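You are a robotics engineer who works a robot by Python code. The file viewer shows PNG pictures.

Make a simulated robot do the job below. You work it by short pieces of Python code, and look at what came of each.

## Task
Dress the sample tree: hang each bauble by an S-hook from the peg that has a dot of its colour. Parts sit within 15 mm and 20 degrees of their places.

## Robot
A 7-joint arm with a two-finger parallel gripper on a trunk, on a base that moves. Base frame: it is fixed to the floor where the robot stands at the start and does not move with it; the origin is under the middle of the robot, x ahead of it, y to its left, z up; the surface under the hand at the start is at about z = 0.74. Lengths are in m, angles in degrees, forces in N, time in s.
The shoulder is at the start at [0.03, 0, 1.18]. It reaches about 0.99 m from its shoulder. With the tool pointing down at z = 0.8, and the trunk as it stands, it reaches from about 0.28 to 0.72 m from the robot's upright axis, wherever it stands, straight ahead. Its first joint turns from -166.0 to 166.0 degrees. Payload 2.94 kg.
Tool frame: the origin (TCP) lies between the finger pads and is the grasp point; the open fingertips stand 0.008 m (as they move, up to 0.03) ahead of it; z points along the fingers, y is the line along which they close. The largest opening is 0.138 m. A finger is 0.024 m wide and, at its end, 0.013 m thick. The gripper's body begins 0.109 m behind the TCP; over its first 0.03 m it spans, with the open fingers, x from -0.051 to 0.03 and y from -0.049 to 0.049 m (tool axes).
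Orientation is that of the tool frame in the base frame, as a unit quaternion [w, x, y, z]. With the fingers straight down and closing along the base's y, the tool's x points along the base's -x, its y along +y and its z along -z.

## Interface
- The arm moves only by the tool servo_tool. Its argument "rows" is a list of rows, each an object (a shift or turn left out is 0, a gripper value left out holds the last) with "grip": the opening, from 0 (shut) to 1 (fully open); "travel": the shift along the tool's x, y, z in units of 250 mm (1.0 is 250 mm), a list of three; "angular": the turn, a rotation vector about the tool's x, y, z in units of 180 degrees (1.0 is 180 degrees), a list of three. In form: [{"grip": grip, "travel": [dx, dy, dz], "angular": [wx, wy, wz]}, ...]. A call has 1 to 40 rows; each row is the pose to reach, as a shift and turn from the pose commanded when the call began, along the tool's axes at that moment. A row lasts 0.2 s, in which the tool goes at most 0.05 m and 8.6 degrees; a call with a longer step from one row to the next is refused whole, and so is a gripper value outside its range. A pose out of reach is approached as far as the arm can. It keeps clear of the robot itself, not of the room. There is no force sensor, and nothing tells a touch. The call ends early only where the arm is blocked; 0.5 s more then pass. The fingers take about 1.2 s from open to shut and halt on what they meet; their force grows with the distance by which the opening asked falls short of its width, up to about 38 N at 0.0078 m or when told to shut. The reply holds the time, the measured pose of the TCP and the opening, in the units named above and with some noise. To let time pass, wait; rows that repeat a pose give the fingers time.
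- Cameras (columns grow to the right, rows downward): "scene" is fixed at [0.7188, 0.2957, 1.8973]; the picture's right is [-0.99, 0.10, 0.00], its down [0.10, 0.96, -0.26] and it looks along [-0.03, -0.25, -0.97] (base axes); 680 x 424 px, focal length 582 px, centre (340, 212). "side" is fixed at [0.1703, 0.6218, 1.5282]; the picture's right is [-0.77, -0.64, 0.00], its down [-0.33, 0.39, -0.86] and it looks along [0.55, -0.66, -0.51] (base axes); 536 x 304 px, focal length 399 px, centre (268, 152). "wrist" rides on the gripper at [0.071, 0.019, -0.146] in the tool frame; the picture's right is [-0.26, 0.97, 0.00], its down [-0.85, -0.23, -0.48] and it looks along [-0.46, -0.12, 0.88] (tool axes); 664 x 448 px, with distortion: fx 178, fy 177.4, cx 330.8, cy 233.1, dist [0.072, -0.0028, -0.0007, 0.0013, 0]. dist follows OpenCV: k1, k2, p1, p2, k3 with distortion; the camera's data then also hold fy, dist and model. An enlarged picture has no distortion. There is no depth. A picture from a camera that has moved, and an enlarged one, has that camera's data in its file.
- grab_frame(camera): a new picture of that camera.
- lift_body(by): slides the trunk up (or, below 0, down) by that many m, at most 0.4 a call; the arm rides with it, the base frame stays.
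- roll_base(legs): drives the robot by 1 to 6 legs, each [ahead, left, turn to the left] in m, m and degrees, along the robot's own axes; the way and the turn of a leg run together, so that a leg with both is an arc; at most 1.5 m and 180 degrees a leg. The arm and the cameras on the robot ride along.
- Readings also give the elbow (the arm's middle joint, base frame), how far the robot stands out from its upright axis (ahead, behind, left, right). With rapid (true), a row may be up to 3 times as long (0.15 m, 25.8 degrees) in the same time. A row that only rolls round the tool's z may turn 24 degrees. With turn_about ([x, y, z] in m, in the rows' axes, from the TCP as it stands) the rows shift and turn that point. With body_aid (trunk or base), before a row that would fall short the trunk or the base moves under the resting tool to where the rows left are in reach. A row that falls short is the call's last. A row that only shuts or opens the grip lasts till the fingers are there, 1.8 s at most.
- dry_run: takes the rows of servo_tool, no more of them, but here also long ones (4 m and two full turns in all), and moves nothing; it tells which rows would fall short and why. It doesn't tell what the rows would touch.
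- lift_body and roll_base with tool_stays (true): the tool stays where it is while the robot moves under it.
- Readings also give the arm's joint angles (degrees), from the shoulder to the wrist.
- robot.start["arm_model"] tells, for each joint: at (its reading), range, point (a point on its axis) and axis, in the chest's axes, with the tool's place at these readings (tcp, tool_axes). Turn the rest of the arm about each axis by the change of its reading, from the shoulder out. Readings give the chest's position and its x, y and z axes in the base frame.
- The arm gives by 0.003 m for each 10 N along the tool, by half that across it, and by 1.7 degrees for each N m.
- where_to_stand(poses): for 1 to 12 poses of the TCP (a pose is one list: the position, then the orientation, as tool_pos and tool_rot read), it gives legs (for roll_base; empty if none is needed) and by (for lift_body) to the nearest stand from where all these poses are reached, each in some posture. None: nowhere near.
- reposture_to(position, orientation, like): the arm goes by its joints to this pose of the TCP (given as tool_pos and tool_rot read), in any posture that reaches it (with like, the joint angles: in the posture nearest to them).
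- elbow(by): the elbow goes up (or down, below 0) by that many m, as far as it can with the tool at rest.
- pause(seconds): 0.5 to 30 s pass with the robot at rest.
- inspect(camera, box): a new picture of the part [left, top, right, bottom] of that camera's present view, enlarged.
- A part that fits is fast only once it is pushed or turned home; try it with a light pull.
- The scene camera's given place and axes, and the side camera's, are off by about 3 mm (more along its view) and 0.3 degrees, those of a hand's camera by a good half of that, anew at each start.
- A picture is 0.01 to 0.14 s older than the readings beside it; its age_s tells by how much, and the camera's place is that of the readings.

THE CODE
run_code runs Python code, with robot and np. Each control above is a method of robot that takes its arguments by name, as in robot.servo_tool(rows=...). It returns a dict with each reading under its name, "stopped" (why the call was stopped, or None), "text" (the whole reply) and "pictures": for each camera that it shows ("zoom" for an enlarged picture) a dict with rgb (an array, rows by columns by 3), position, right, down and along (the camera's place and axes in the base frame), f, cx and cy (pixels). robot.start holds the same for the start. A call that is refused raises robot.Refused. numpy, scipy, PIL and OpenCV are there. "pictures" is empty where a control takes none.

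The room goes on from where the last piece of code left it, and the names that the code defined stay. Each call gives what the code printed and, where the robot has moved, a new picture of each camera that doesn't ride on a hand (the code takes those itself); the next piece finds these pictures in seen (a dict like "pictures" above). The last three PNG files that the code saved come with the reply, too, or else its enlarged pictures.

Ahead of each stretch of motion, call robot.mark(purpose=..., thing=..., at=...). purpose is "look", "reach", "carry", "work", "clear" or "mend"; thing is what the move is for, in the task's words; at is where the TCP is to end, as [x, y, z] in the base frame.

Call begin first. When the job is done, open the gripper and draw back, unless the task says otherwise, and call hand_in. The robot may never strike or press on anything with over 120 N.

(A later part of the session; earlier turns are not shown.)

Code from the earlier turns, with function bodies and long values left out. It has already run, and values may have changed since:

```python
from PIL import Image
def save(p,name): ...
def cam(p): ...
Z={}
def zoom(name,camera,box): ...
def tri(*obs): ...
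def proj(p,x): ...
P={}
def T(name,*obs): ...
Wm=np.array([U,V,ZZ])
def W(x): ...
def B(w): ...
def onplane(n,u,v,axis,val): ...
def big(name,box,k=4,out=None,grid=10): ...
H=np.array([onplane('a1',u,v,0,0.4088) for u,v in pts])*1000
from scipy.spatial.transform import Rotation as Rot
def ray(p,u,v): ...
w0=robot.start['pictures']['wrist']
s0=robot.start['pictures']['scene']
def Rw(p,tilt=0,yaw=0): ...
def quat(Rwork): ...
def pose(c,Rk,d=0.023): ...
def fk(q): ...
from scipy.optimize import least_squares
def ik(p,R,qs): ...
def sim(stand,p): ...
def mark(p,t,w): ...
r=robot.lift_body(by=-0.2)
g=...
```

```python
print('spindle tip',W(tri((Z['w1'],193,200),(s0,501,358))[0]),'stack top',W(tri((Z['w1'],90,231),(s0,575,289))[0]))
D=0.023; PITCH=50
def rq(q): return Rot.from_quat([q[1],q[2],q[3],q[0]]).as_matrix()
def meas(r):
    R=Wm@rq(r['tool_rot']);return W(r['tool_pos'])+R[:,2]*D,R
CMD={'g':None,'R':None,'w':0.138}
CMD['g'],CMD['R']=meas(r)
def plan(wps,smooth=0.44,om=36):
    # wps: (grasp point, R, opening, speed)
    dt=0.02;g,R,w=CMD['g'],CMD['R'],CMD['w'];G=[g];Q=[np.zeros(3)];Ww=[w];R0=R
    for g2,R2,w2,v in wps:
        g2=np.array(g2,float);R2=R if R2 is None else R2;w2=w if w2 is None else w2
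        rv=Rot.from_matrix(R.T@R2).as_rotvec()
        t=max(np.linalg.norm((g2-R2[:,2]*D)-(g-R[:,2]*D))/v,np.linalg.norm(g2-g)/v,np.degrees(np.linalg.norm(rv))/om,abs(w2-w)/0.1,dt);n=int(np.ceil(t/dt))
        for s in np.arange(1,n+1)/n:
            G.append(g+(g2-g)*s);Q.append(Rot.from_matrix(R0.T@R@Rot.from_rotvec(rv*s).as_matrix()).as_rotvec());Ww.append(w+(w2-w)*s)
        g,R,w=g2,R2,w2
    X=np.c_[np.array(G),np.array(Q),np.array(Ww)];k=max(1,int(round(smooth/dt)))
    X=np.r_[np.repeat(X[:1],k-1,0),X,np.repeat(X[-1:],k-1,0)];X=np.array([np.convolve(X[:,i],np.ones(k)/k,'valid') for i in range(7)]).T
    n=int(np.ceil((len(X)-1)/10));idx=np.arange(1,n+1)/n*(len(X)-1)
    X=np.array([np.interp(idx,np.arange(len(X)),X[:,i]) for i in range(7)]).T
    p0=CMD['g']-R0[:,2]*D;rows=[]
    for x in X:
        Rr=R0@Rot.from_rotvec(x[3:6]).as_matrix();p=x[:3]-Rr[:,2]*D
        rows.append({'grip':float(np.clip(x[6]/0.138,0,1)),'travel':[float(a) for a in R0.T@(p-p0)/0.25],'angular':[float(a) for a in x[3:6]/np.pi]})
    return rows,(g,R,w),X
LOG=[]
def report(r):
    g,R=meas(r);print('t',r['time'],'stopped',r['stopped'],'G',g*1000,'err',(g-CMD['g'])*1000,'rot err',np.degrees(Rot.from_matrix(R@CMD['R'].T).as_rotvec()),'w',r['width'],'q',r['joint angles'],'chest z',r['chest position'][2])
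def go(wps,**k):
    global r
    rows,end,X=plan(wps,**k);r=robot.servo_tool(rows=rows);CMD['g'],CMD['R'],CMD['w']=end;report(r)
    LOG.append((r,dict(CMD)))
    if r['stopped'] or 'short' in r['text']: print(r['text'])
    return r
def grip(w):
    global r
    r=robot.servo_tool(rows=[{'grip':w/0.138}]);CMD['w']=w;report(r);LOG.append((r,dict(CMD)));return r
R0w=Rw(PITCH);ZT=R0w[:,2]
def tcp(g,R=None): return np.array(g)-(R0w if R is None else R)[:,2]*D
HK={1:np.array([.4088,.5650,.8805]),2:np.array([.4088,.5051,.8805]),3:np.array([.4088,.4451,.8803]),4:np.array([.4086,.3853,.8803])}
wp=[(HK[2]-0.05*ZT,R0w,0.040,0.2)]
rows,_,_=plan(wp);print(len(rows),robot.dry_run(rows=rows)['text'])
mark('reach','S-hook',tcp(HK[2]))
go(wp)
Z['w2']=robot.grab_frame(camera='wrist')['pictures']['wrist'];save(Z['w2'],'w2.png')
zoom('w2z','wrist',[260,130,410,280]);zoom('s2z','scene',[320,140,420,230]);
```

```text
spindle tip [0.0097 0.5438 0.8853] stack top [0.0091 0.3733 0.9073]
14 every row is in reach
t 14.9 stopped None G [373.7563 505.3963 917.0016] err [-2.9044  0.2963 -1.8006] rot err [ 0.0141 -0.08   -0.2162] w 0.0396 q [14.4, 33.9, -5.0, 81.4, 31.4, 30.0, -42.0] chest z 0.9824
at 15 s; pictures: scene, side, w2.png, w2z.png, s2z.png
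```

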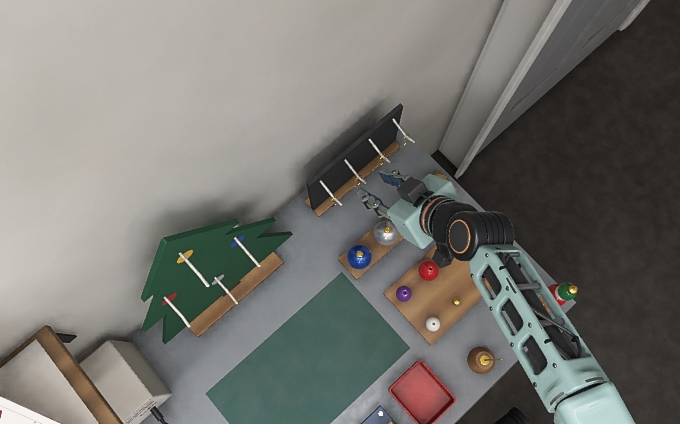

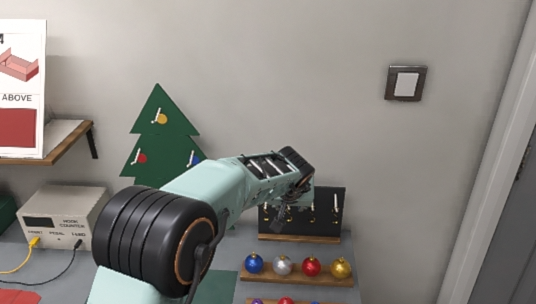

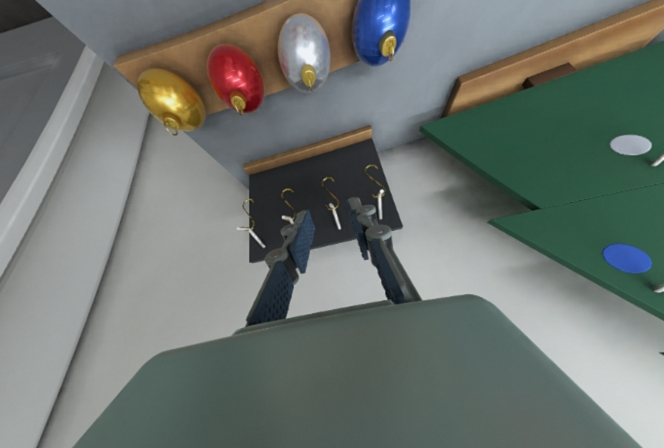

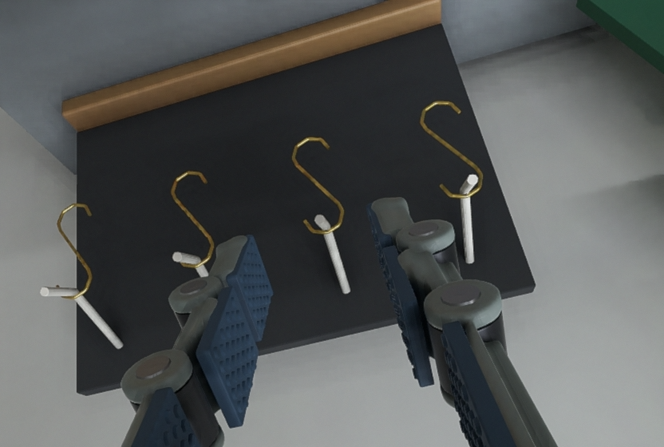

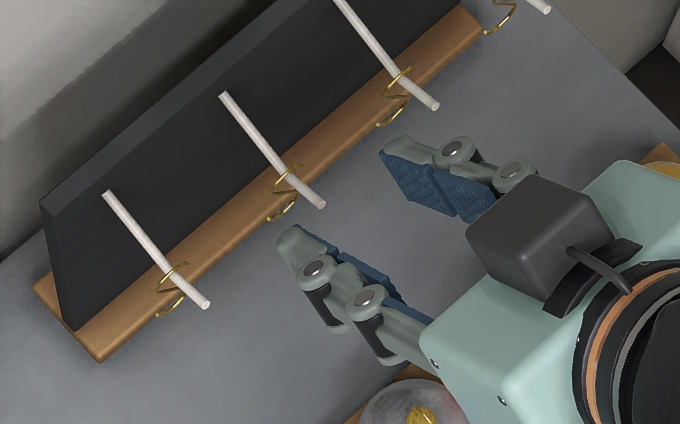

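```python
zoom('w2a','wrist',[285,165,385,240]);big('w2a',(60,40,600,440),2,grid=20)
zoom('s2a','scene',[345,150,415,205]);
zoom('w2b','wrist',[200,0,420,125]);
print(cam(Z['w2a']),cam(Z['w2b']))
for n in ['r1root','r1tip','r2root','r2tip','r3tip','r4root','r4tip','h1end_up','h1end_lo','h2end_up','h2end_lo','h3end_lo','h4end_lo']:
    print(n,proj('w2z',P[n]),proj('w2a',P[n]))
for n in ['bB','bS','bR','cB','cS','cR']: print(n,proj('w2b',P[n]))
```

```text
{'position': array([0.5476, 0.1377, 1.0025]), 'right': array([0.9011, 0.3995, 0.1683]), 'down': array([ 0.0141, -0.4153,  0.9096]), 'along': array([ 0.4334, -0.8173, -0.3798]), 'f': 1067.5, 'cx': 307.5, 'cy': 405.3, 'age_s': 0.023} {'position': array([0.5476, 0.1377, 1.0025]), 'right': array([0.9011, 0.3995, 0.1683]), 'down': array([ 0.0141, -0.4153,  0.9096]), 'along': array([ 0.4334, -0.8173, -0.3798]), 'f': 564.2, 'cx': 393.0, 'cy': 674.8, 'age_s': 0.023}
r1root [475.7    260.9117] [616.1843 317.4395]
r1tip [478.5876 176.7635] [621.9128 150.5035]
r2root [350.1005 291.2652] [367.0159 377.6556]
r2tip [322.8877 218.6023] [313.0303 233.5047]
r3tip [178.0563 255.6066] [ 25.7091 306.915 ]
r4root [119.8453 346.6171] [-89.7716 487.4645]
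r4tip [ 43.9675 290.6693] [-240.3006  376.4735]
h1end_up [446.188  182.8768] [557.6375 162.6313]
h1end_lo [464.4215 109.1344] [593.8096  16.3388]
h2end_up [308.0355 219.7669] [283.5661 235.8151]
h2end_lo [331.0197 144.7444] [329.1628  86.9831]
h3end_lo [206.4158 179.4397] [ 81.9696 155.8126]
h4end_lo [ 89.1321 212.2398] [-150.7016  220.8826]
bB [540.7242  57.8802]
bS [316.5968 140.7103]
bR [112.9744 216.1438]
cB [569.4739 112.0413]
cS [329.2086 196.996 ]
cR [112.1419 275.218 ]
at 15 s; pictures: w2a_big.png, s2a.png, w2b.png
```

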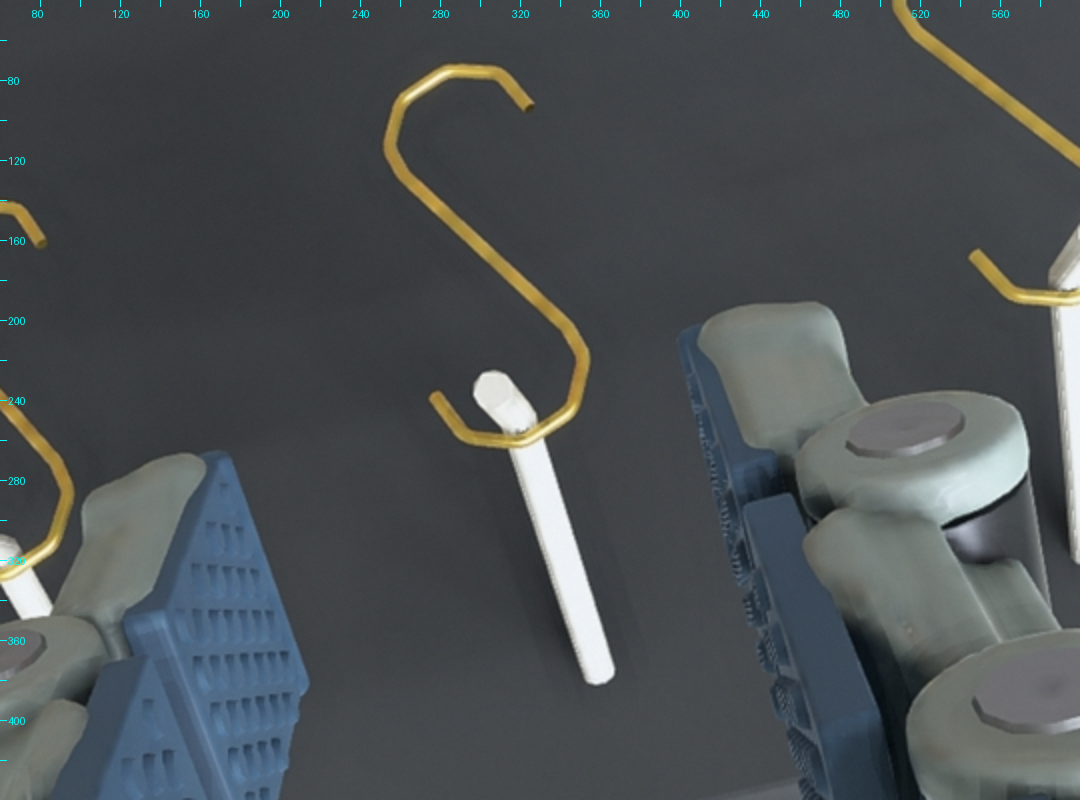

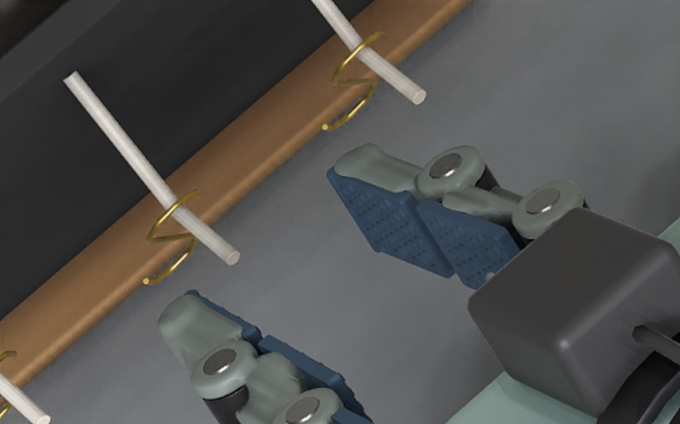

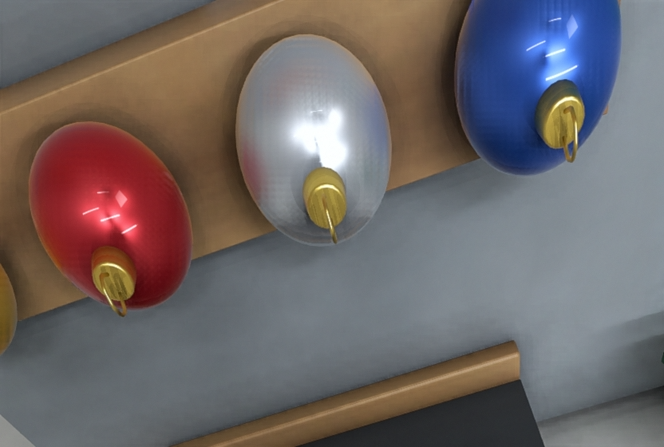

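```python
def shifted(p,t,rv=np.zeros(3)):
    R=Rot.from_rotvec(rv).as_matrix();q=dict(p);q['position']=np.array(p['position'])+t
    for k in('right','down','along'):q[k]=R@p[k]
    return q
def pnp(obs,sr=0.25):
    def f(x):
        e=[]
        for n,pt,u,v in obs:
            X=P[pt] if isinstance(pt,str) else pt
            o,d=ray(shifted(Z[n],x[:3]/1000,np.radians(x[3:])),u,v);e+=list(np.cross(d,X-o)*1000/0.4)
        return np.r_[e,x[:3]/6,x[3:]/sr]
    s=least_squares(f,np.zeros(6));print('shift(work) mm',W(s.x[:3]),'rot',W(s.x[3:]),'rms mm',0.4*np.sqrt(np.mean(s.fun[:-6]**2)*1.5));return s.x[:3]/1000,np.radians(s.x[3:])
obs=[('w2z','r1root',469,260),('w2z','r1tip',472,180),('w2z','r3tip',177,257),('w2z','r4root',119,345),('w2z','r4tip',44,292),('w2z','h1end_lo',459,111),('w2z','h4end_lo',89,214),
('w2a','h2end_lo',324.5,93),('w2a','h2end_up',277.5,238),('w2a','r2tip',305.5,235.5),('w2a','r2root',359,376),('w2a','h3end_lo',80,161.5),('w2a','h1end_up',547,167.5),('w2b','cB',565,117),('w2b','cS',327,203),('w2b','cR',114,281)]
t,rv=pnp(obs,0.4)
wa=shifted(Z['w2a'],t,rv)
for nm,a,b in [('R up',(214,382),(328,174)),('R lo',(173,267),(375,250))]:
    x,e=tri((wa,*a),('s2a',*b));print(nm,W(x)*1000,e,'tool rel CMD G',CMD['R'].T@(W(x)-CMD['g'])*1000)
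# left finger: intersect with x=+-12 planes of the tool
def ontool(p,u,v,axis,val,g,R):
    o,d=ray(p,u,v);o=R.T@(W(o)-g);d=R.T@W(d);return o+d*(val-o[axis])/d[axis]
def toolfromcam(p):
    Rc=np.array([W(p['right']),W(p['down']),W(p['along'])]).T;R=Rc@RC.T
    return W(p['position'])-R@PC+R[:,2]*D,R
c15,s15=np.cos(np.radians(15)),np.sin(np.radians(15))
Rs=rq(robot.start['tool_rot']);print(np.array([Rs.T@w0[k] for k in('right','down','along')]))
Rs=rq(r['tool_rot']);print(np.array([Rs.T@Z['w2'][k] for k in('right','down','along')]))
al=np.arcsin(0.4755);RC=np.array([[-s15,c15,0],[-np.cos(al)*c15,-np.cos(al)*s15,-np.sin(al)],[-np.sin(al)*c15,-np.sin(al)*s15,np.cos(al)]]).T;PC=np.array([.0710,.0190,-.146])
g1,R1=toolfromcam(Z['w2a']);print('kin G',g1*1000,np.degrees(Rot.from_matrix(R1@R0w.T).as_rotvec()))
g2,R2=toolfromcam(wa);print('vis G',g2*1000,np.degrees(Rot.from_matrix(R2@R0w.T).as_rotvec()))
for nm,uv,x in [('R lo',(173,267),.012),('R up',(214,382),-.012),('L lo',(399,209),.012)]: print(nm,ontool(wa,*uv,0,x,g2,R2)*1000)
for nm,uv,x in [('R up',(328,174),-.012),('R lo',(375,250),.012),('L up',(193,291),-.012)]: print('scene',nm,ontool(Z['s2a'],*uv,0,x,g2,R2)*1000)
```

```text
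shift(work) mm [-3.455   1.1639 -0.0511] rot [ 0.0204 -0.4067  0.1296] rms mm 0.41297427702442335
R up [383.3017 484.1206 921.9814] [np.float64(0.2), np.float64(0.2)] tool rel CMD G [ -7.1309 -20.9794   1.8334]
R lo [365.5975 484.235  906.7014] [np.float64(0.0), np.float64(0.0)] tool rel CMD G [ 16.2531 -20.865    2.1585]
[[-0.264   0.9645  0.001 ]
 [-0.8486 -0.2318 -0.4755]
 [-0.4584 -0.1265  0.8797]]
[[-0.2634  0.9646  0.002 ]
 [-0.8498 -0.2312 -0.4738]
 [-0.4567 -0.1264  0.8806]]
kin G [373.2568 503.8041 918.4825] [ 0.1312  0.0543 -0.4755]
vis G [370.4392 505.3665 919.5819] [ 0.1532 -0.3521 -0.3455]
R lo [ 12.     -21.1128   6.4105]
R up [-12.     -21.239    7.6975]
L lo [12.     19.2902  6.4619]
scene R up [-12.     -21.0546   5.5883]
scene R lo [ 12.     -21.2607   6.9009]
scene L up [-12.      20.8963   5.0858]
at 15 s; pictures: none, as the robot has not moved
```

```python
CMD['g']=np.array([.3703,.5047,.9193]);CMD['R']=Rw(PITCH,0,-0.2)
mark('reach','S-hook',tcp(HK[2]))
go([(HK[2]+0.0005*ZT,R0w,0.032,0.06)])
grip(0.012)
zoom('w3a','wrist',[280,160,380,235]);zoom('s3a','scene',[335,145,405,200]);
```

```text
t 16.7 stopped None G [415.5259 506.8859 878.1058] err [ 6.4045  1.7859 -2.0112] rot err [0.0111 0.2923 0.3836] w 0.0329 q [13.6, 42.7, -4.8, 72.6, 31.1, 29.9, -40.7] chest z 0.9824
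t 17.7 stopped None G [415.3878 506.9863 878.2929] err [ 6.2664  1.8863 -1.8241] rot err [-0.1789 -0.0463  0.3141] w 0.0181 q [13.6, 42.5, -4.6, 73.3, 31.2, 29.0, -41.1] chest z 0.9824
at 18 s; pictures: scene, side, w3a.png, s3a.png
```

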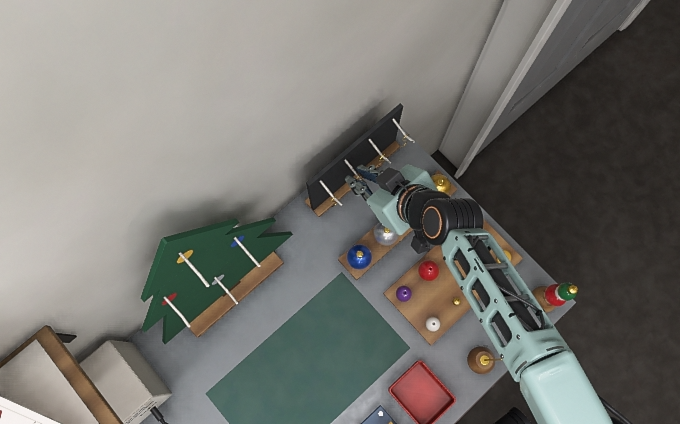

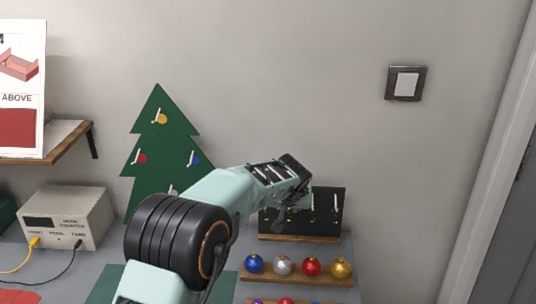

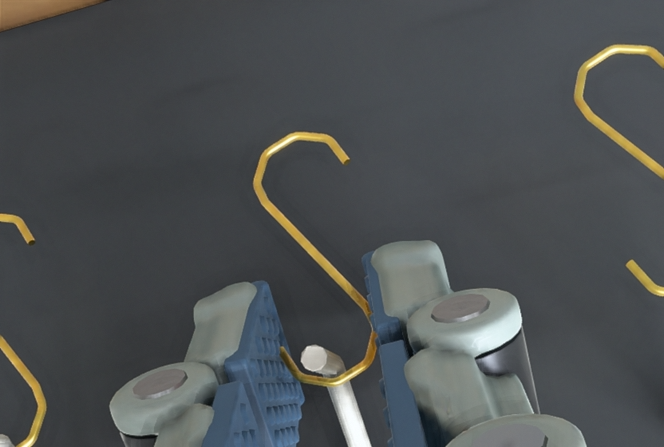

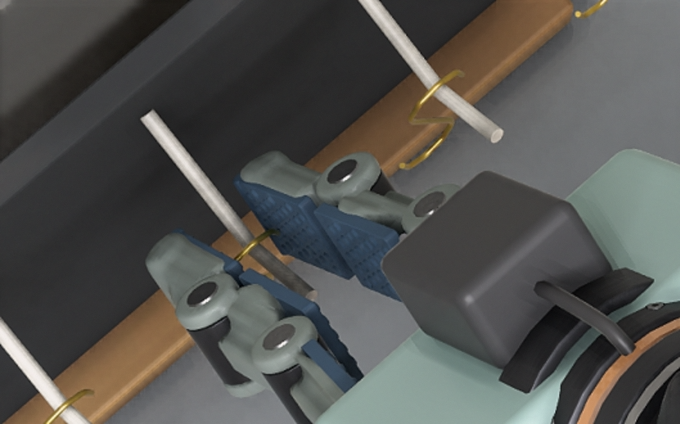

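```python
zoom('w3z','wrist',[230,110,430,290])
for n in ['r1root','r1tip','r2tip','r3root','r3tip','r4root','r4tip','h1end_lo','h2end_lo','h3end_lo','h4end_lo']:
    print(n,proj('w3z',P[n]),proj('w3a',P[n]))
g1,R1=toolfromcam(Z['w3a']);print('kin G',g1*1000,np.degrees(Rot.from_matrix(R1@R0w.T).as_rotvec()))
for nm,uv,x in [('R up',(236,181),-.012),('R lo',(283,258),.012),('L up',(181,234),-.012)]: print('scene',nm,ontool(Z['s3a'],*uv,0,x,CMD['g'],CMD['R'])*1000)
```

```text
r1root [493.7804 307.9656] [714.9107 447.1697]
r1tip [509.1907 225.2441] [751.4371 251.0981]
r2tip [329.5277 269.5301] [325.5883 356.0675]
r3root [232.5374 364.5407] [ 95.6959 581.2676]
r3tip [165.8728 307.7795] [-62.3168 446.7286]
r4root [115.5801 390.2466] [-181.5238  642.1976]
r4tip [ 17.3706 343.2888] [-414.3061  530.8952]
h1end_lo [485.7323 145.452 ] [695.8346  61.9697]
h2end_lo [339.7922 182.0382] [349.918  148.6886]
h3end_lo [205.4071 217.2696] [ 31.3897 232.1964]
h4end_lo [ 80.4814 250.2013] [-264.7171  310.2531]
kin G [416.393  504.6025 878.2057] [-0.205  -0.1232  0.1472]
scene R up [-12.      -8.1582   9.9471]
scene R lo [12.     -7.2578  9.8607]
scene L up [-12.      10.9897   7.6266]
at 18 s; pictures: w3z.png
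```

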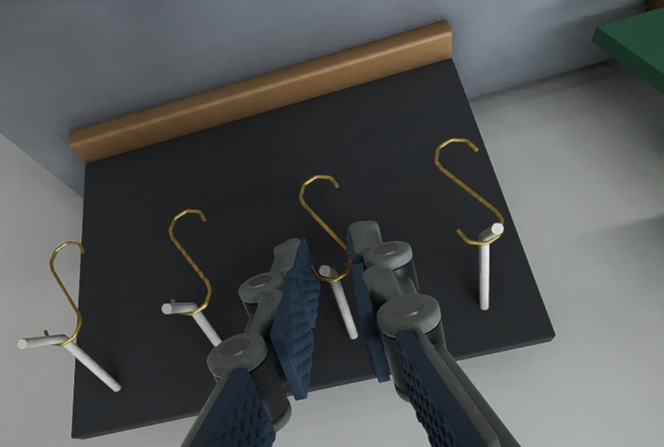

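```python
obs=[('w3z','r1root',484.5,307),('w3z','r1tip',497,229),('w3z','r3tip',167,308),('w3z','r4root',116,388),('w3z','r4tip',23,344),('w3z','h1end_lo',477,150),('w3z','h4end_lo',83,252),
('w3a','r2tip',314.5,357.5),('w3a','h3end_lo',32,242),('w3a','h1end_up',630,263)]
t,rv=pnp(obs,0.4)
wa=shifted(Z['w3a'],t,rv);g2,R2=toolfromcam(wa);print('vis G',g2*1000,np.degrees(Rot.from_matrix(R2@R0w.T).as_rotvec()))
# hook model: origin upper curl centre, axes (a,l,z)
rr=.0084;HL=.034
def arc(cz,angs): return [[0,-rr*np.cos(np.radians(a)),cz+rr*np.sin(np.radians(a))] for a in angs]
HM=np.array(arc(0,[0,45,90,135,180,210])+arc(-HL,[30,0,-45,-90,-135,-180]))
print((HM+HK[2])*1000-H)
from scipy.ndimage import map_coordinates,gaussian_filter
from PIL import ImageDraw
def goldness(p):
    im=np.asarray(p['rgb']).astype(float);return np.clip((im[...,0]+im[...,1])/2-im[...,2],0,None)
def overlay(p,polys,name,k=2,box=None):
    im=Image.fromarray(np.asarray(p['rgb']).astype(np.uint8));box=box or (0,0,im.width,im.height);im=im.crop(box);im=im.resize((im.width*k,im.height*k),Image.BICUBIC);d=ImageDraw.Draw(im)
    for X,col in polys:
        uv=[tuple((proj(p,B(x))-box[:2])*k) for x in X]
        if len(uv)>1:d.line(uv,fill=col,width=1)
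        else:d.ellipse([uv[0][0]-3,uv[0][1]-3,uv[0][0]+3,uv[0][1]+3],outline=col)
    im.save(name)
def hookpts(x,g,R): # x: offset mm (hook axes), rotvec deg
    Rh=R@R0w.T;return g+(Rh@(Rot.from_rotvec(np.radians(x[3:])).as_matrix()@HM.T+np.array(x[:3])[:,None]/1000)).T
def fithook(p,g,R,uvs,x0=np.zeros(6),sig=(3,3,3,5,4,4)):
    def f(x):
        X=hookpts(x,g,R);return np.r_[np.concatenate([proj(p,B(X[i]))-uv for i,uv in uvs.items()])/1.0,(x-x0)/sig]
    s=least_squares(f,x0);print('hook in hand',s.x,'rms px',np.sqrt(np.mean(s.fun[:-6]**2)));return s.x
hx=fithook(wa,g2,R2,{0:(283,349),2:(332,383),3:(364,367),7:(257,186),8:(265,155),9:(293,135),10:(328,137),11:(346,160)},x0=np.r_[(HK[2]-g2)*1000,0,0,0],sig=(.5,2,.7,5,4,4))
print('hook centre',hookpts(hx,g2,R2)[[0,4,11]]*1000)
overlay(wa,[(hookpts(hx,g2,R2),(255,0,0))],'o.png',3,(200,100,450,420))
```

```text
shift(work) mm [-5.2356  1.6999  2.066 ] rot [ 0.164  -0.1194  0.1741] rms mm 0.2748958184164232
vis G [411.3873 507.037  880.5593] [-0.041  -0.2431  0.3209]
[[-0.      0.1163 -0.1855]
 [ 0.      0.0275 -0.3128]
 [ 0.     -0.1592  0.1366]
 [ 0.      0.096  -0.3076]
 [ 0.     -0.0059 -0.1107]
 [ 0.     -0.0162 -0.0673]
 [ 0.      0.107  -0.2943]
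 [ 0.      0.138  -0.3527]
 [ 0.      0.034   0.0916]
 [ 0.      0.1626 -0.2387]
 [ 0.      0.1751  0.1093]
 [ 0.      0.0852  0.182 ]]
hook in hand [-2.2389 -1.3956 -0.0888  1.7084  0.9552  2.8207] rms px 1.6730498549062218
hook centre [[409.616  497.245  880.2164]
 [408.6971 514.0128 880.7075]
 [408.2428 514.986  846.7255]]
at 18 s; pictures: o.png
```

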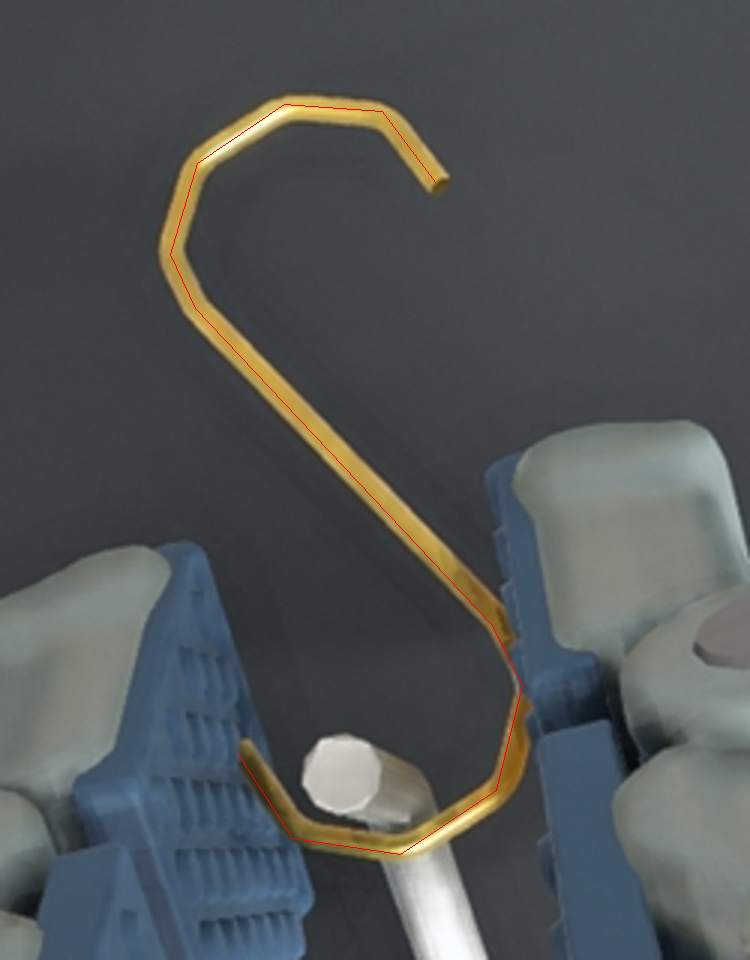

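```python
RING={'B':np.array([.3119,.5883,.8122]),'S':np.array([.3117,.5169,.8120]),'R':np.array([.3115,.4449,.8122]),'Y':np.array([.3120,.3729,.8122])}
TILT=30
def GfromC(C,tilt): return np.array(C)+HL*np.array([0,np.sin(np.radians(tilt)),np.cos(np.radians(tilt))])
mm=lambda *a:np.array(a)/1000
def to_ring(c):
    g=CMD['g'].copy();pre=GfromC(RING[c]+mm(0,-24,10),TILT);Rt=Rw(PITCH,TILT)
    mid=pre+mm(8,0,22)
    return [(g+mm(-2,0,5.5),R0w,None,0.03),(g+mm(-32,0,18),R0w,None,0.06),(mid,Rw(PITCH,TILT*0.85),None,0.12),(pre,Rt,None,0.06)]
wp=to_ring('S');rows,_,_=plan(wp);print(len(rows),robot.dry_run(rows=rows)['text'])
mark('carry','S-hook to the silver bauble',tcp(wp[-1][0],wp[-1][1]))
go(wp)
zoom('w4a','wrist',[280,160,380,235]);zoom('w4z','wrist',[200,90,460,290]);zoom('s4a','scene',[350,200,420,255]);
g1,R1=toolfromcam(Z['w4a']);print('kin G',g1*1000,CMD['g']*1000,np.degrees(Rot.from_matrix(R1@CMD['R'].T).as_rotvec()))
```

```text
12 every row is in reach
t 20.5 stopped None G [317.9418 510.1258 849.0732] err [ 6.2418  0.2258 -2.3717] rot err [0.0478 0.2367 0.1537] w 0.0181 q [-21.1, 35.2, -36.1, 106.1, 16.2, -0.6, -30.9] chest z 0.9824
kin G [318.1561 507.9863 850.3194] [311.7    509.9    851.4449] [0.1358 0.1937 0.0273]
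at 20 s; pictures: scene, side, w4a.png, w4z.png, s4a.png
```

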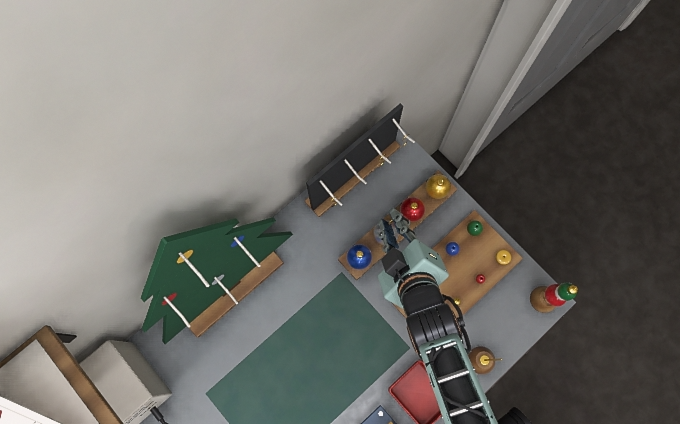

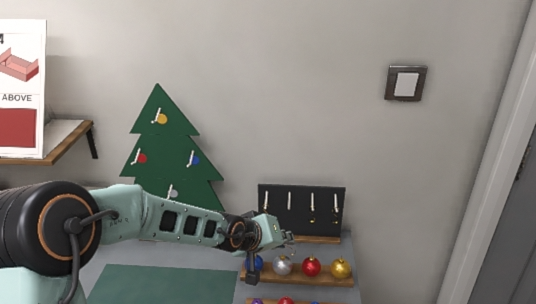

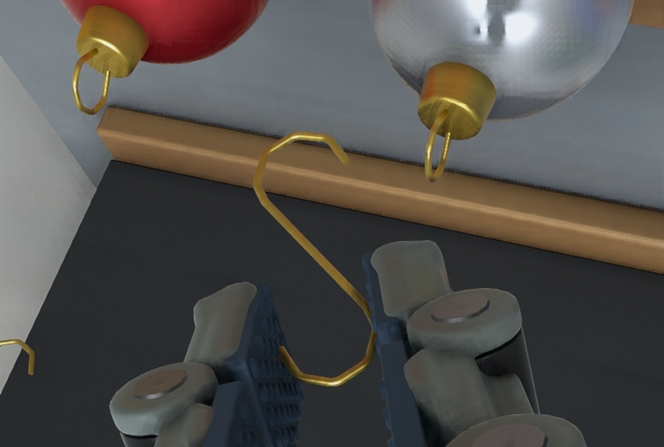

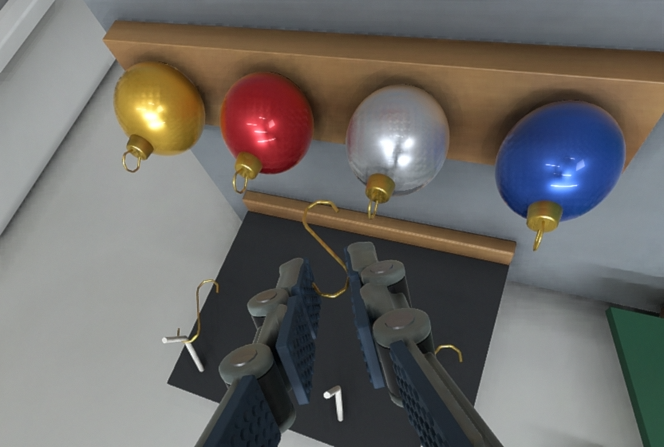

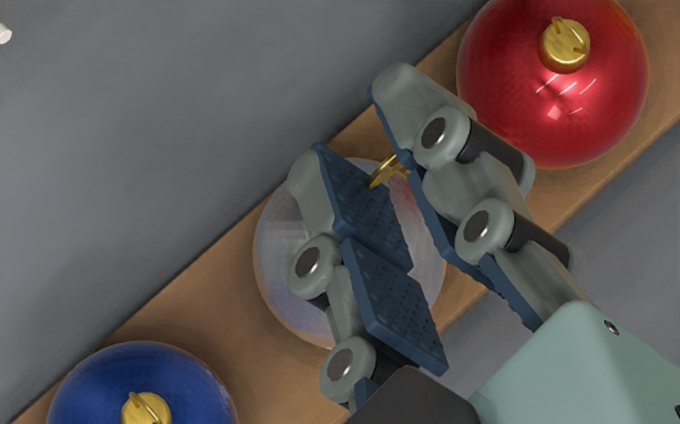

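```python
zoom('d4a','side',[255,222,325,272])
obs=[('w4z','r2root',340,418),('w4z','r2tip',327,391),('w4z','r4root',200,368),('w4z','r4tip',166,340),('w4z','cB',543,220),('w4z','cY',138,149),('w4a','cS',451,117),('w4a','cR',106,54),('w4a','h4end_lo',32,373)]
t,rv=pnp(obs,0.4)
wa=shifted(Z['w4a'],t,rv);g2,R2=toolfromcam(wa);print('vis G',g2*1000,np.degrees(Rot.from_matrix(R2@CMD['R'].T).as_rotvec()))
def ringpts(c,r=.0058,yaw=0):
    a=np.radians(np.arange(0,361,15));y=np.radians(yaw);return np.array(c)+r*np.c_[np.cos(a)*np.cos(y),np.cos(a)*np.sin(y),np.sin(a)]
X=hookpts(hx,g2,R2);print('tip',X[11]*1000,'bottom',X[9]*1000,'C',(X[7]+X[11])*500,'Cu',(X[0]+X[4])*500)
pol=[(X,(255,0,0))]+[(ringpts(RING[c]),(0,0,255)) for c in 'SR']
overlay(wa,pol,'o.png',2,(50,0,520,260));overlay(Z['s4a'],pol,'o2.png',3,(300,0,620,260));overlay(Z['d4a'],pol,'o3.png',3,(150,50,480,280))
```

```text
shift(work) mm [-3.8824  1.2668  3.9823] rot [0.4281 0.2277 0.4114] rms mm 0.7551902732158453
vis G [314.4296 510.9033 853.226 ] [0.5632 0.4218 0.4391]
tip [311.0191 501.2183 819.8761] bottom [311.3457 489.8817 816.3424] C [311.5159 493.7935 823.7734] Cu [312.205  509.6271 853.851 ]
at 20 s; pictures: o.png, o2.png, o3.png
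```

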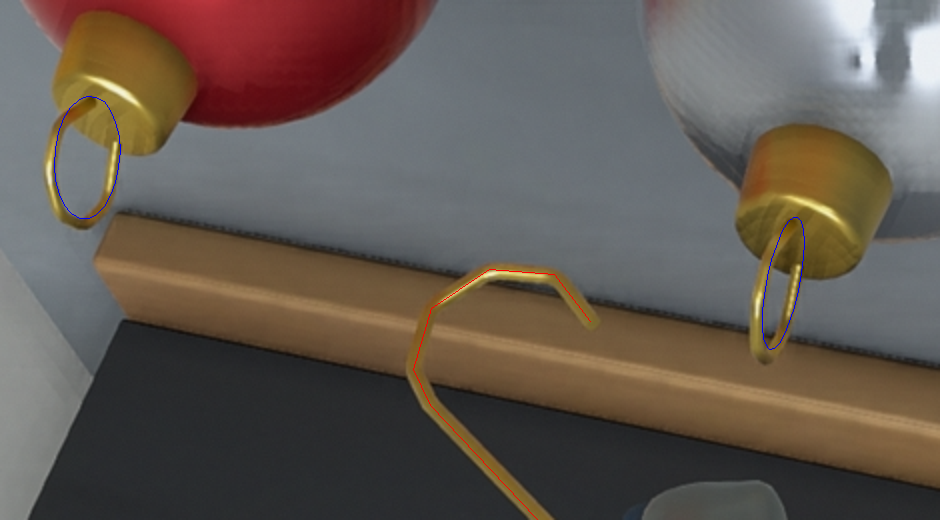

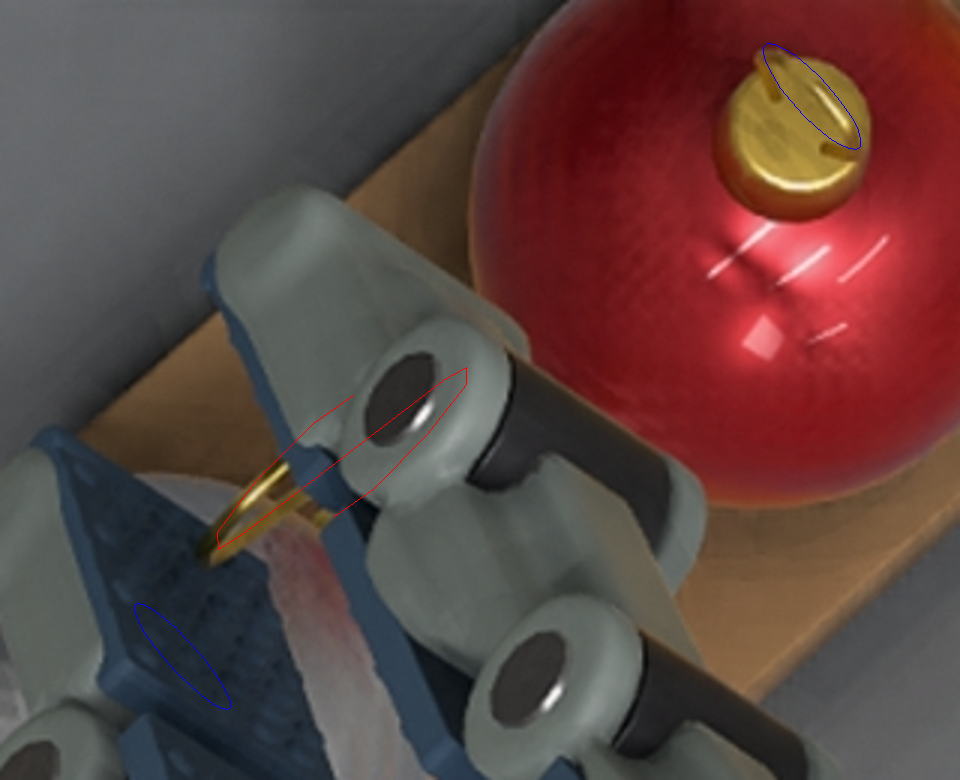

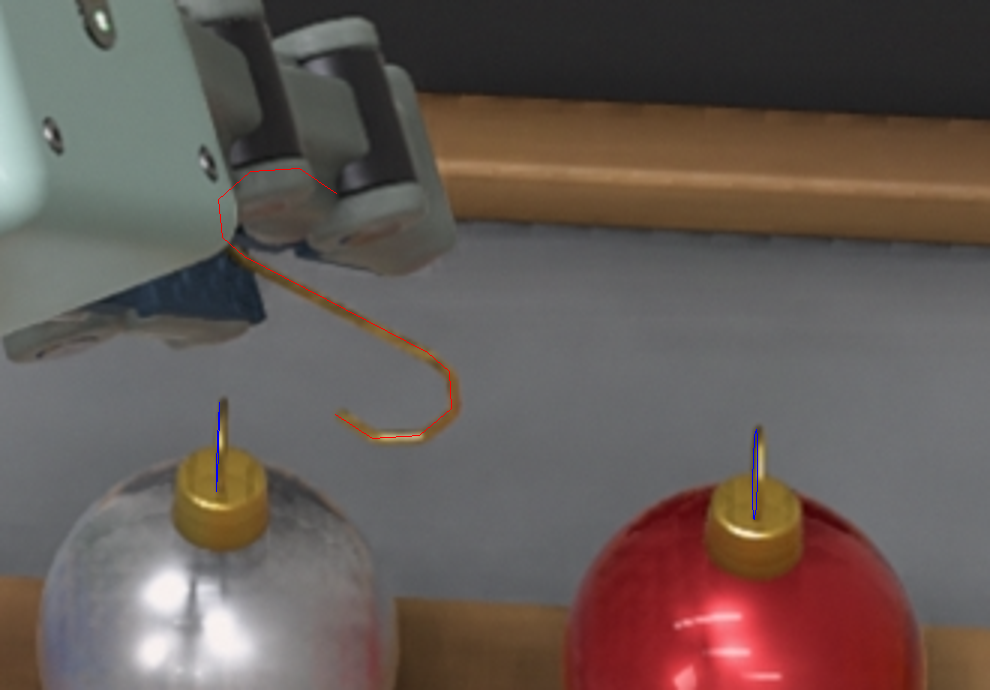

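```python
g=CMD['g'].copy()
wp=[(g+mm(.5,7,-5.3),None,None,0.025),(g+mm(.5,16,-5.3),None,None,0.02),(g+mm(.5,23,-4.5),None,None,0.02)]
mark('work','S-hook through the silver bauble loop',tcp(wp[-1][0],CMD['R']))
go(wp)
zoom('w5a','wrist',[290,160,370,220]);zoom('d5a','side',[255,222,325,272])
g1,R1=toolfromcam(Z['w5a']);print('kin G',g1*1000,CMD['g']*1000,np.degrees(Rot.from_matrix(R1@CMD['R'].T).as_rotvec()))
```

```text
t 22.5 stopped None G [317.8903 533.5266 845.0897] err [ 5.6903  0.6266 -1.8552] rot err [-0.2143 -0.0589  0.1916] w 0.0181 q [-26.8, 36.6, -39.7, 107.2, 18.0, -1.1, -29.2] chest z 0.9824
kin G [318.5161 532.6651 846.9116] [312.2    532.9    846.9449] [-0.0013 -0.2119  0.1085]
at 22 s; pictures: scene, side, w5a.png, d5a.png
```

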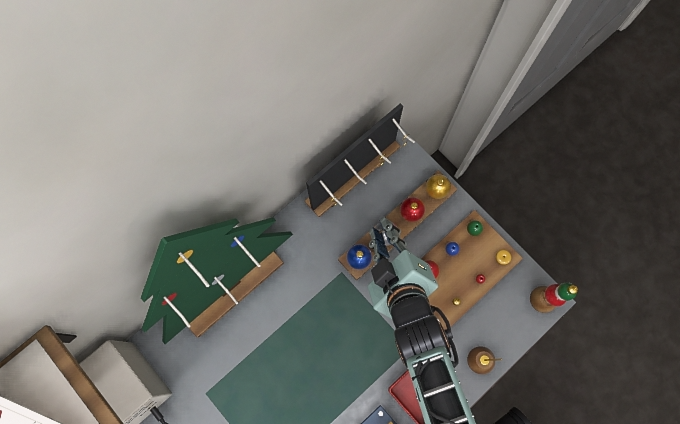

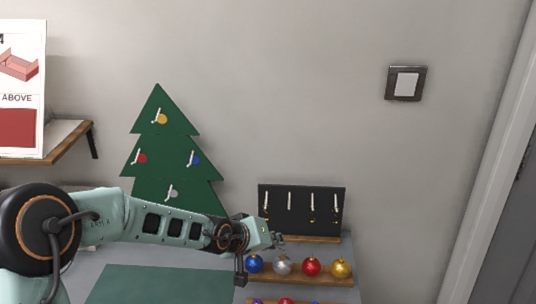

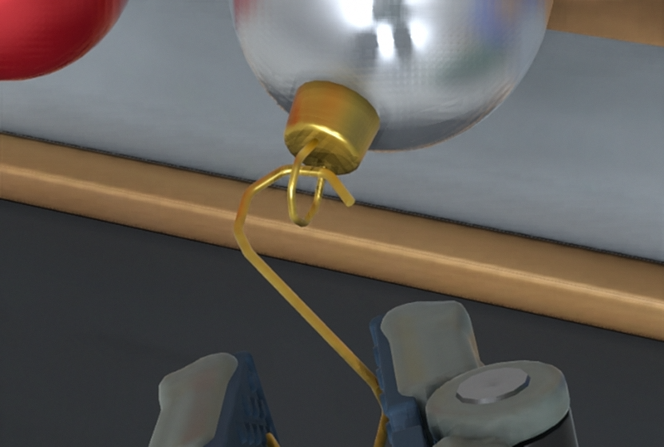

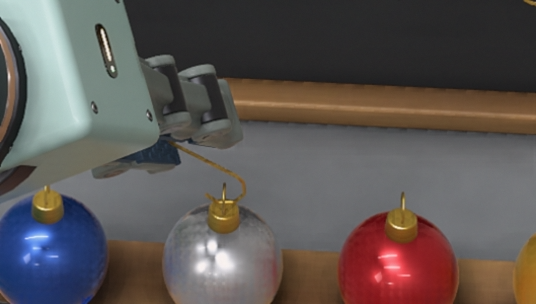

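```python
TIP={c:W(P[c+'tip']) for c in 'SBRY'};ROOT={c:W(P[c+'root']) for c in 'SBRY'}
PD=np.array([-0.933,0,0.36])
def lift_and_carry(c,zc):
    C=CMD['g']-GfromC([0,0,0],TILT);pre=TIP[c]+0.022*PD
    up=GfromC(C,0);up[2]=zc
    via=pre+mm(-25,-45,0);via[2]=max(zc,pre[2])
    return [(GfromC(C+mm(0,0,4),8),Rw(PITCH,8),None,0.06),(GfromC(C+mm(0,0,14),0),R0w,None,0.03),(up,R0w,None,0.12),(via,R0w,None,0.16),(pre,R0w,None,0.08)]
wp=lift_and_carry('S',0.955);rows,_,X=plan(wp,smooth=0.46);print(len(rows),robot.dry_run(rows=rows)['text']);print(X[:,:3]*1000)
mark('carry','silver bauble on its S-hook',tcp(TIP['S']+mm(20,0,-12)))
go(wp,smooth=0.46)
zoom('w6a','wrist',[280,150,380,235]);zoom('w6z','wrist',[180,60,480,300]);zoom('d6a','side',[140,170,210,240])
g1,R1=toolfromcam(Z['w6a']);print('kin G',g1*1000,CMD['g']*1000,np.degrees(Rot.from_matrix(R1@CMD['R'].T).as_rotvec()))
```

```text
24 every row is in reach
[[312.2    532.011  847.5408]
 [312.2    529.5161 849.2134]
 [312.2    525.7766 851.7202]
 [312.2    522.2129 854.5809]
 [312.2    519.3744 858.2616]
 [312.2    517.3308 863.9123]
 [312.2    516.1868 876.6502]
 [312.2    515.9    896.9035]
 [312.2    515.9    919.6711]
 [312.3779 518.5237 940.4929]
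 [313.3738 533.2072 952.3717]
 [315.2156 560.3647 955.    ]
 [317.2977 591.0666 955.    ]
 [319.3799 621.7684 955.    ]
 [321.4621 652.4703 955.    ]
 [323.5443 683.1721 955.    ]
 [325.6265 713.874  955.    ]
 [327.8197 744.0483 954.7735]
 [331.3946 767.6578 951.7281]
 [336.6968 783.0612 945.159 ]
 [342.8934 794.215  936.7652]
 [348.9506 805.118  928.5602]
 [352.9918 812.3923 923.086 ]
 [354.4318 814.9842 921.1355]]
t 27.7 stopped None G [360.3689 816.4406 918.7975] err [ 5.9371  1.4564 -2.338 ] rot err [-0.2139 -0.0642  0.4102] w 0.0181 q [-26.3, 29.2, -15.2, 89.8, -3.3, 22.6, 15.6] chest z 0.9809
kin G [360.0346 815.0372 918.6613] [354.4318 814.9842 921.1355] [-0.1155 -0.0531  0.2183]
at 28 s; pictures: scene, side, w6a.png, w6z.png, d6a.png
```

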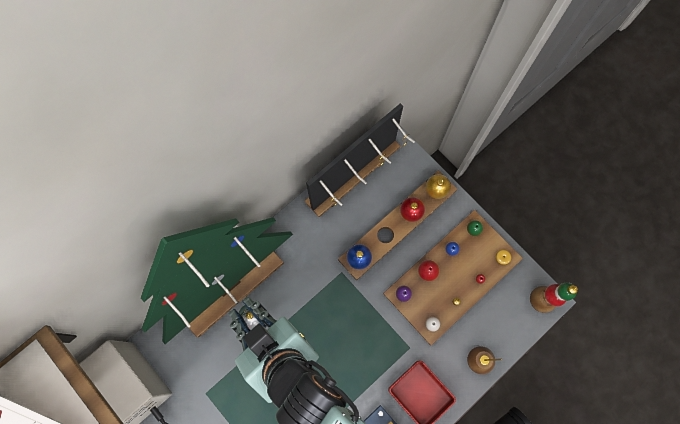

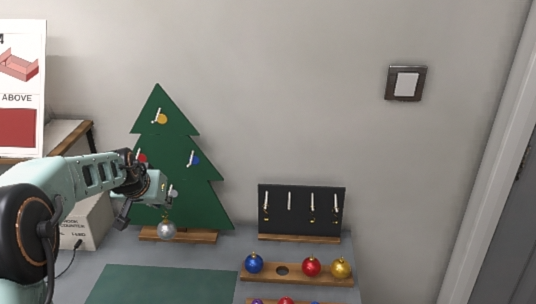

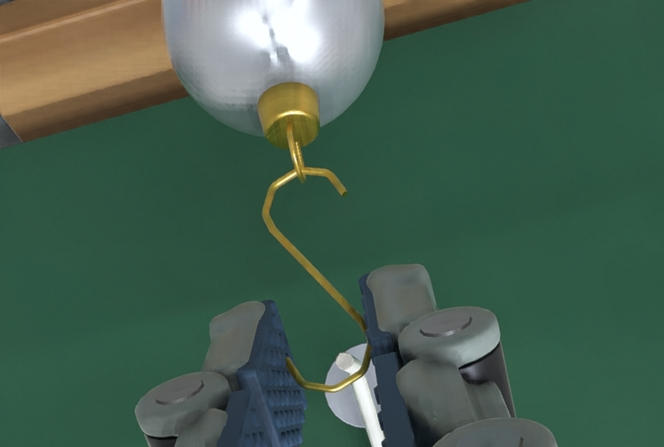

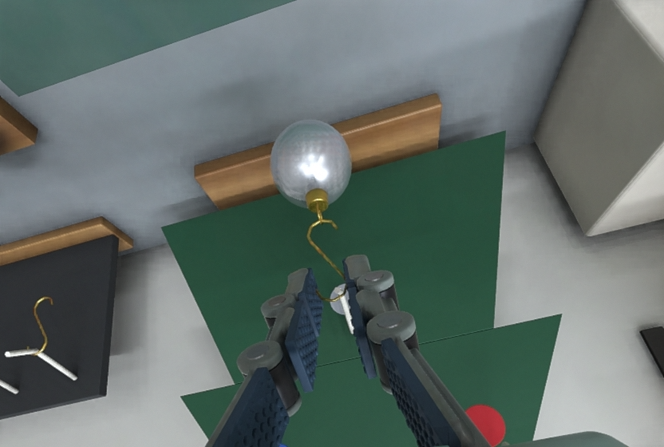

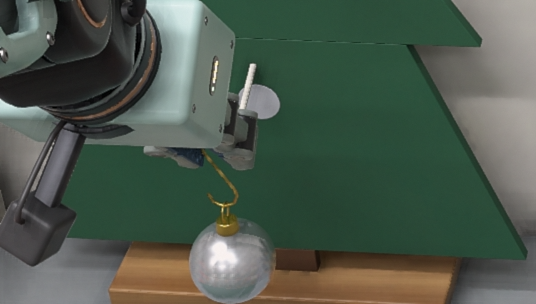

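```python
zoom('s6a','scene',[205,270,275,335])
obs=[('w6a','Stip',344,361),('w6z','r1root',75,378),('w6z','r1tip',9,353),('w6z','h1end_lo',51,304)]
def pnp2(obs,t0=B(mm(-4.5,1.4,2.5)),st=2.0,sr=0.25):
    def f(x):
        e=[]
        for n,pt,u,v in obs:
            X=P[pt] if isinstance(pt,str) else pt
            o,d=ray(shifted(Z[n],x[:3]/1000,np.radians(x[3:])),u,v);e+=list(np.cross(d,X-o)*1000/0.5)
        return np.r_[e,(x[:3]-t0*1000)/st,x[3:]/sr]
    s=least_squares(f,np.zeros(6));print('shift(work) mm',W(s.x[:3]),'rot',W(s.x[3:]),'rms mm',0.5*np.sqrt(np.mean(s.fun[:-6]**2)*1.5));return s.x[:3]/1000,np.radians(s.x[3:])
t,rv=pnp2(obs)
wa=shifted(Z['w6a'],t,rv);g2,R2=toolfromcam(wa);print('vis G',g2*1000,np.degrees(Rot.from_matrix(R2@CMD['R'].T).as_rotvec()))
X=hookpts(hx,g2,R2);Cu=(X[0]+X[4])/2;print('Cu',Cu*1000,'minus CMD',(Cu-CMD['g'])*1000)
def pegpts(c): return np.array([ROOT[c],ROOT[c]*.35+TIP[c]*.65+mm(0,0,-10.7),TIP[c]])
pol=[(X,(255,0,0)),(pegpts('S'),(0,0,255))]
overlay(wa,pol,'o.png',3,(200,140,450,447));overlay(Z['s6a'],pol,'o2.png',2,(100,50,560,420));overlay(Z['d6a'],pol,'o3.png',3,(130,40,330,260))
```

```text
shift(work) mm [-4.5547  0.745   2.4712] rot [-0.0011 -0.1254  0.0544] rms mm 0.35385284020013125
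vis G [355.6802 815.9358 921.4903] [-0.1168 -0.1786  0.2726]
Cu [353.4484 814.5293 921.3974] minus CMD [-0.9835 -0.4549  0.262 ]
at 28 s; pictures: o.png, o2.png, o3.png
```

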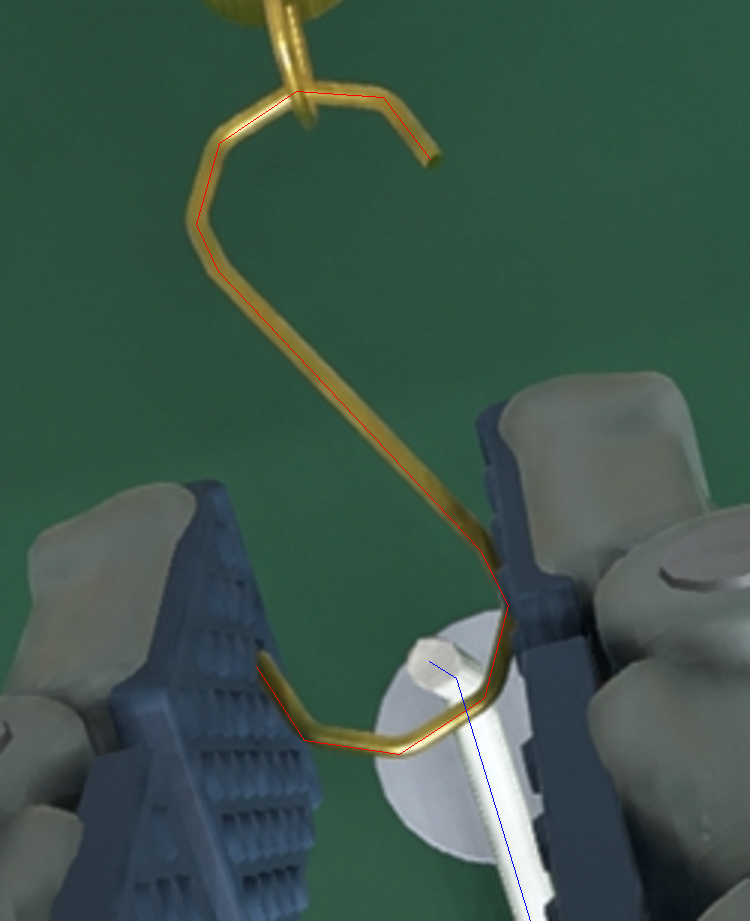

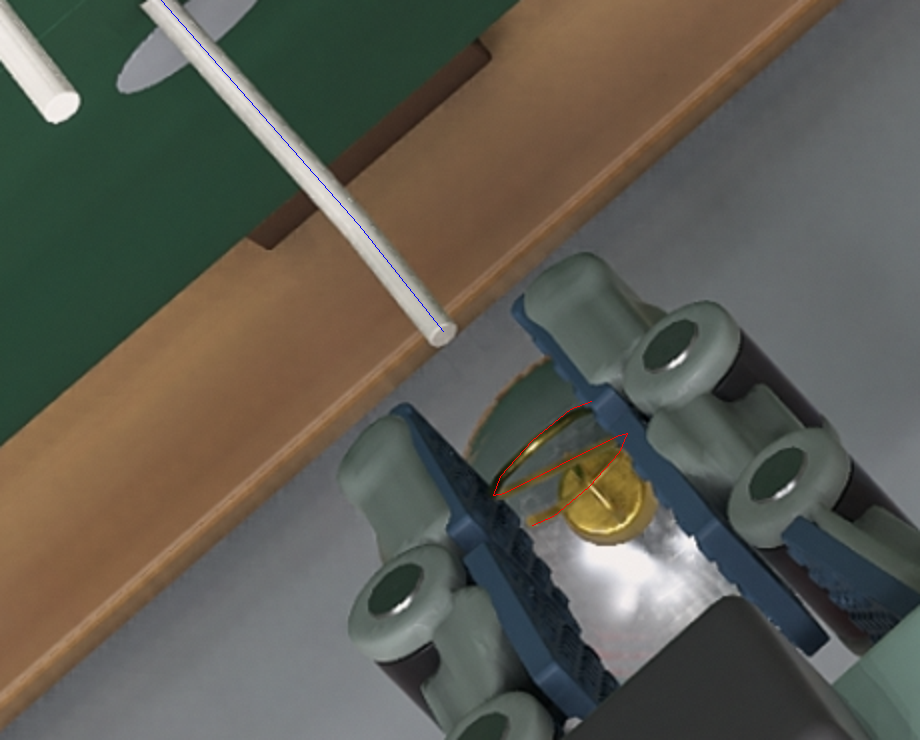

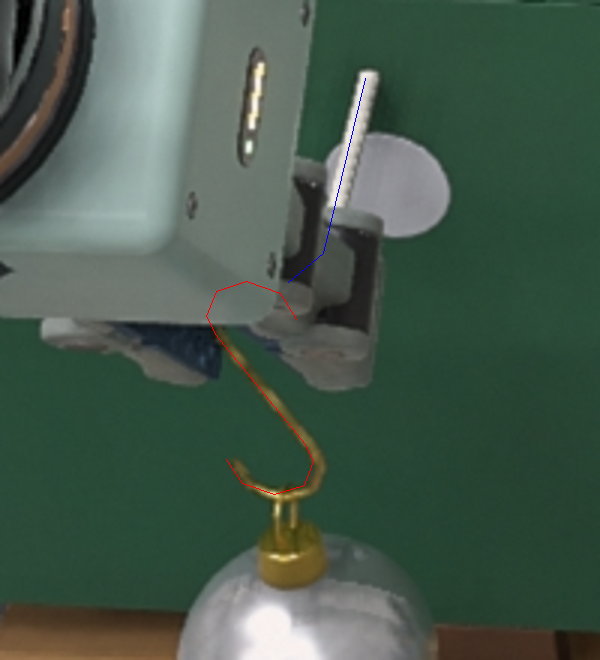

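```python
def hang(c,off):
    o=np.array(off)
    return [(TIP[c]+o,R0w,None,0.05),(TIP[c]+o+mm(19.5,0,-8),R0w,None,0.04),(TIP[c]+o+mm(19.7,0,-12.4),R0w,None,0.02)]
wp=hang('S',mm(.8,.5,0))
mark('carry','silver bauble on its S-hook',tcp(wp[-1][0]))
go(wp,smooth=0.46)
zoom('w7a','wrist',[280,150,380,235]);zoom('s7a','scene',[195,262,265,327]);
```

```text
t 29.7 stopped None G [400.7398 816.0335 899.0975] err [ 5.2819  0.5492 -1.718 ] rot err [-0.2139 -0.0642  0.4102] w 0.0181 q [-22.9, 36.4, -12.9, 81.0, -1.7, 24.0, 13.9] chest z 0.9809
at 30 s; pictures: scene, side, w7a.png, s7a.png
```

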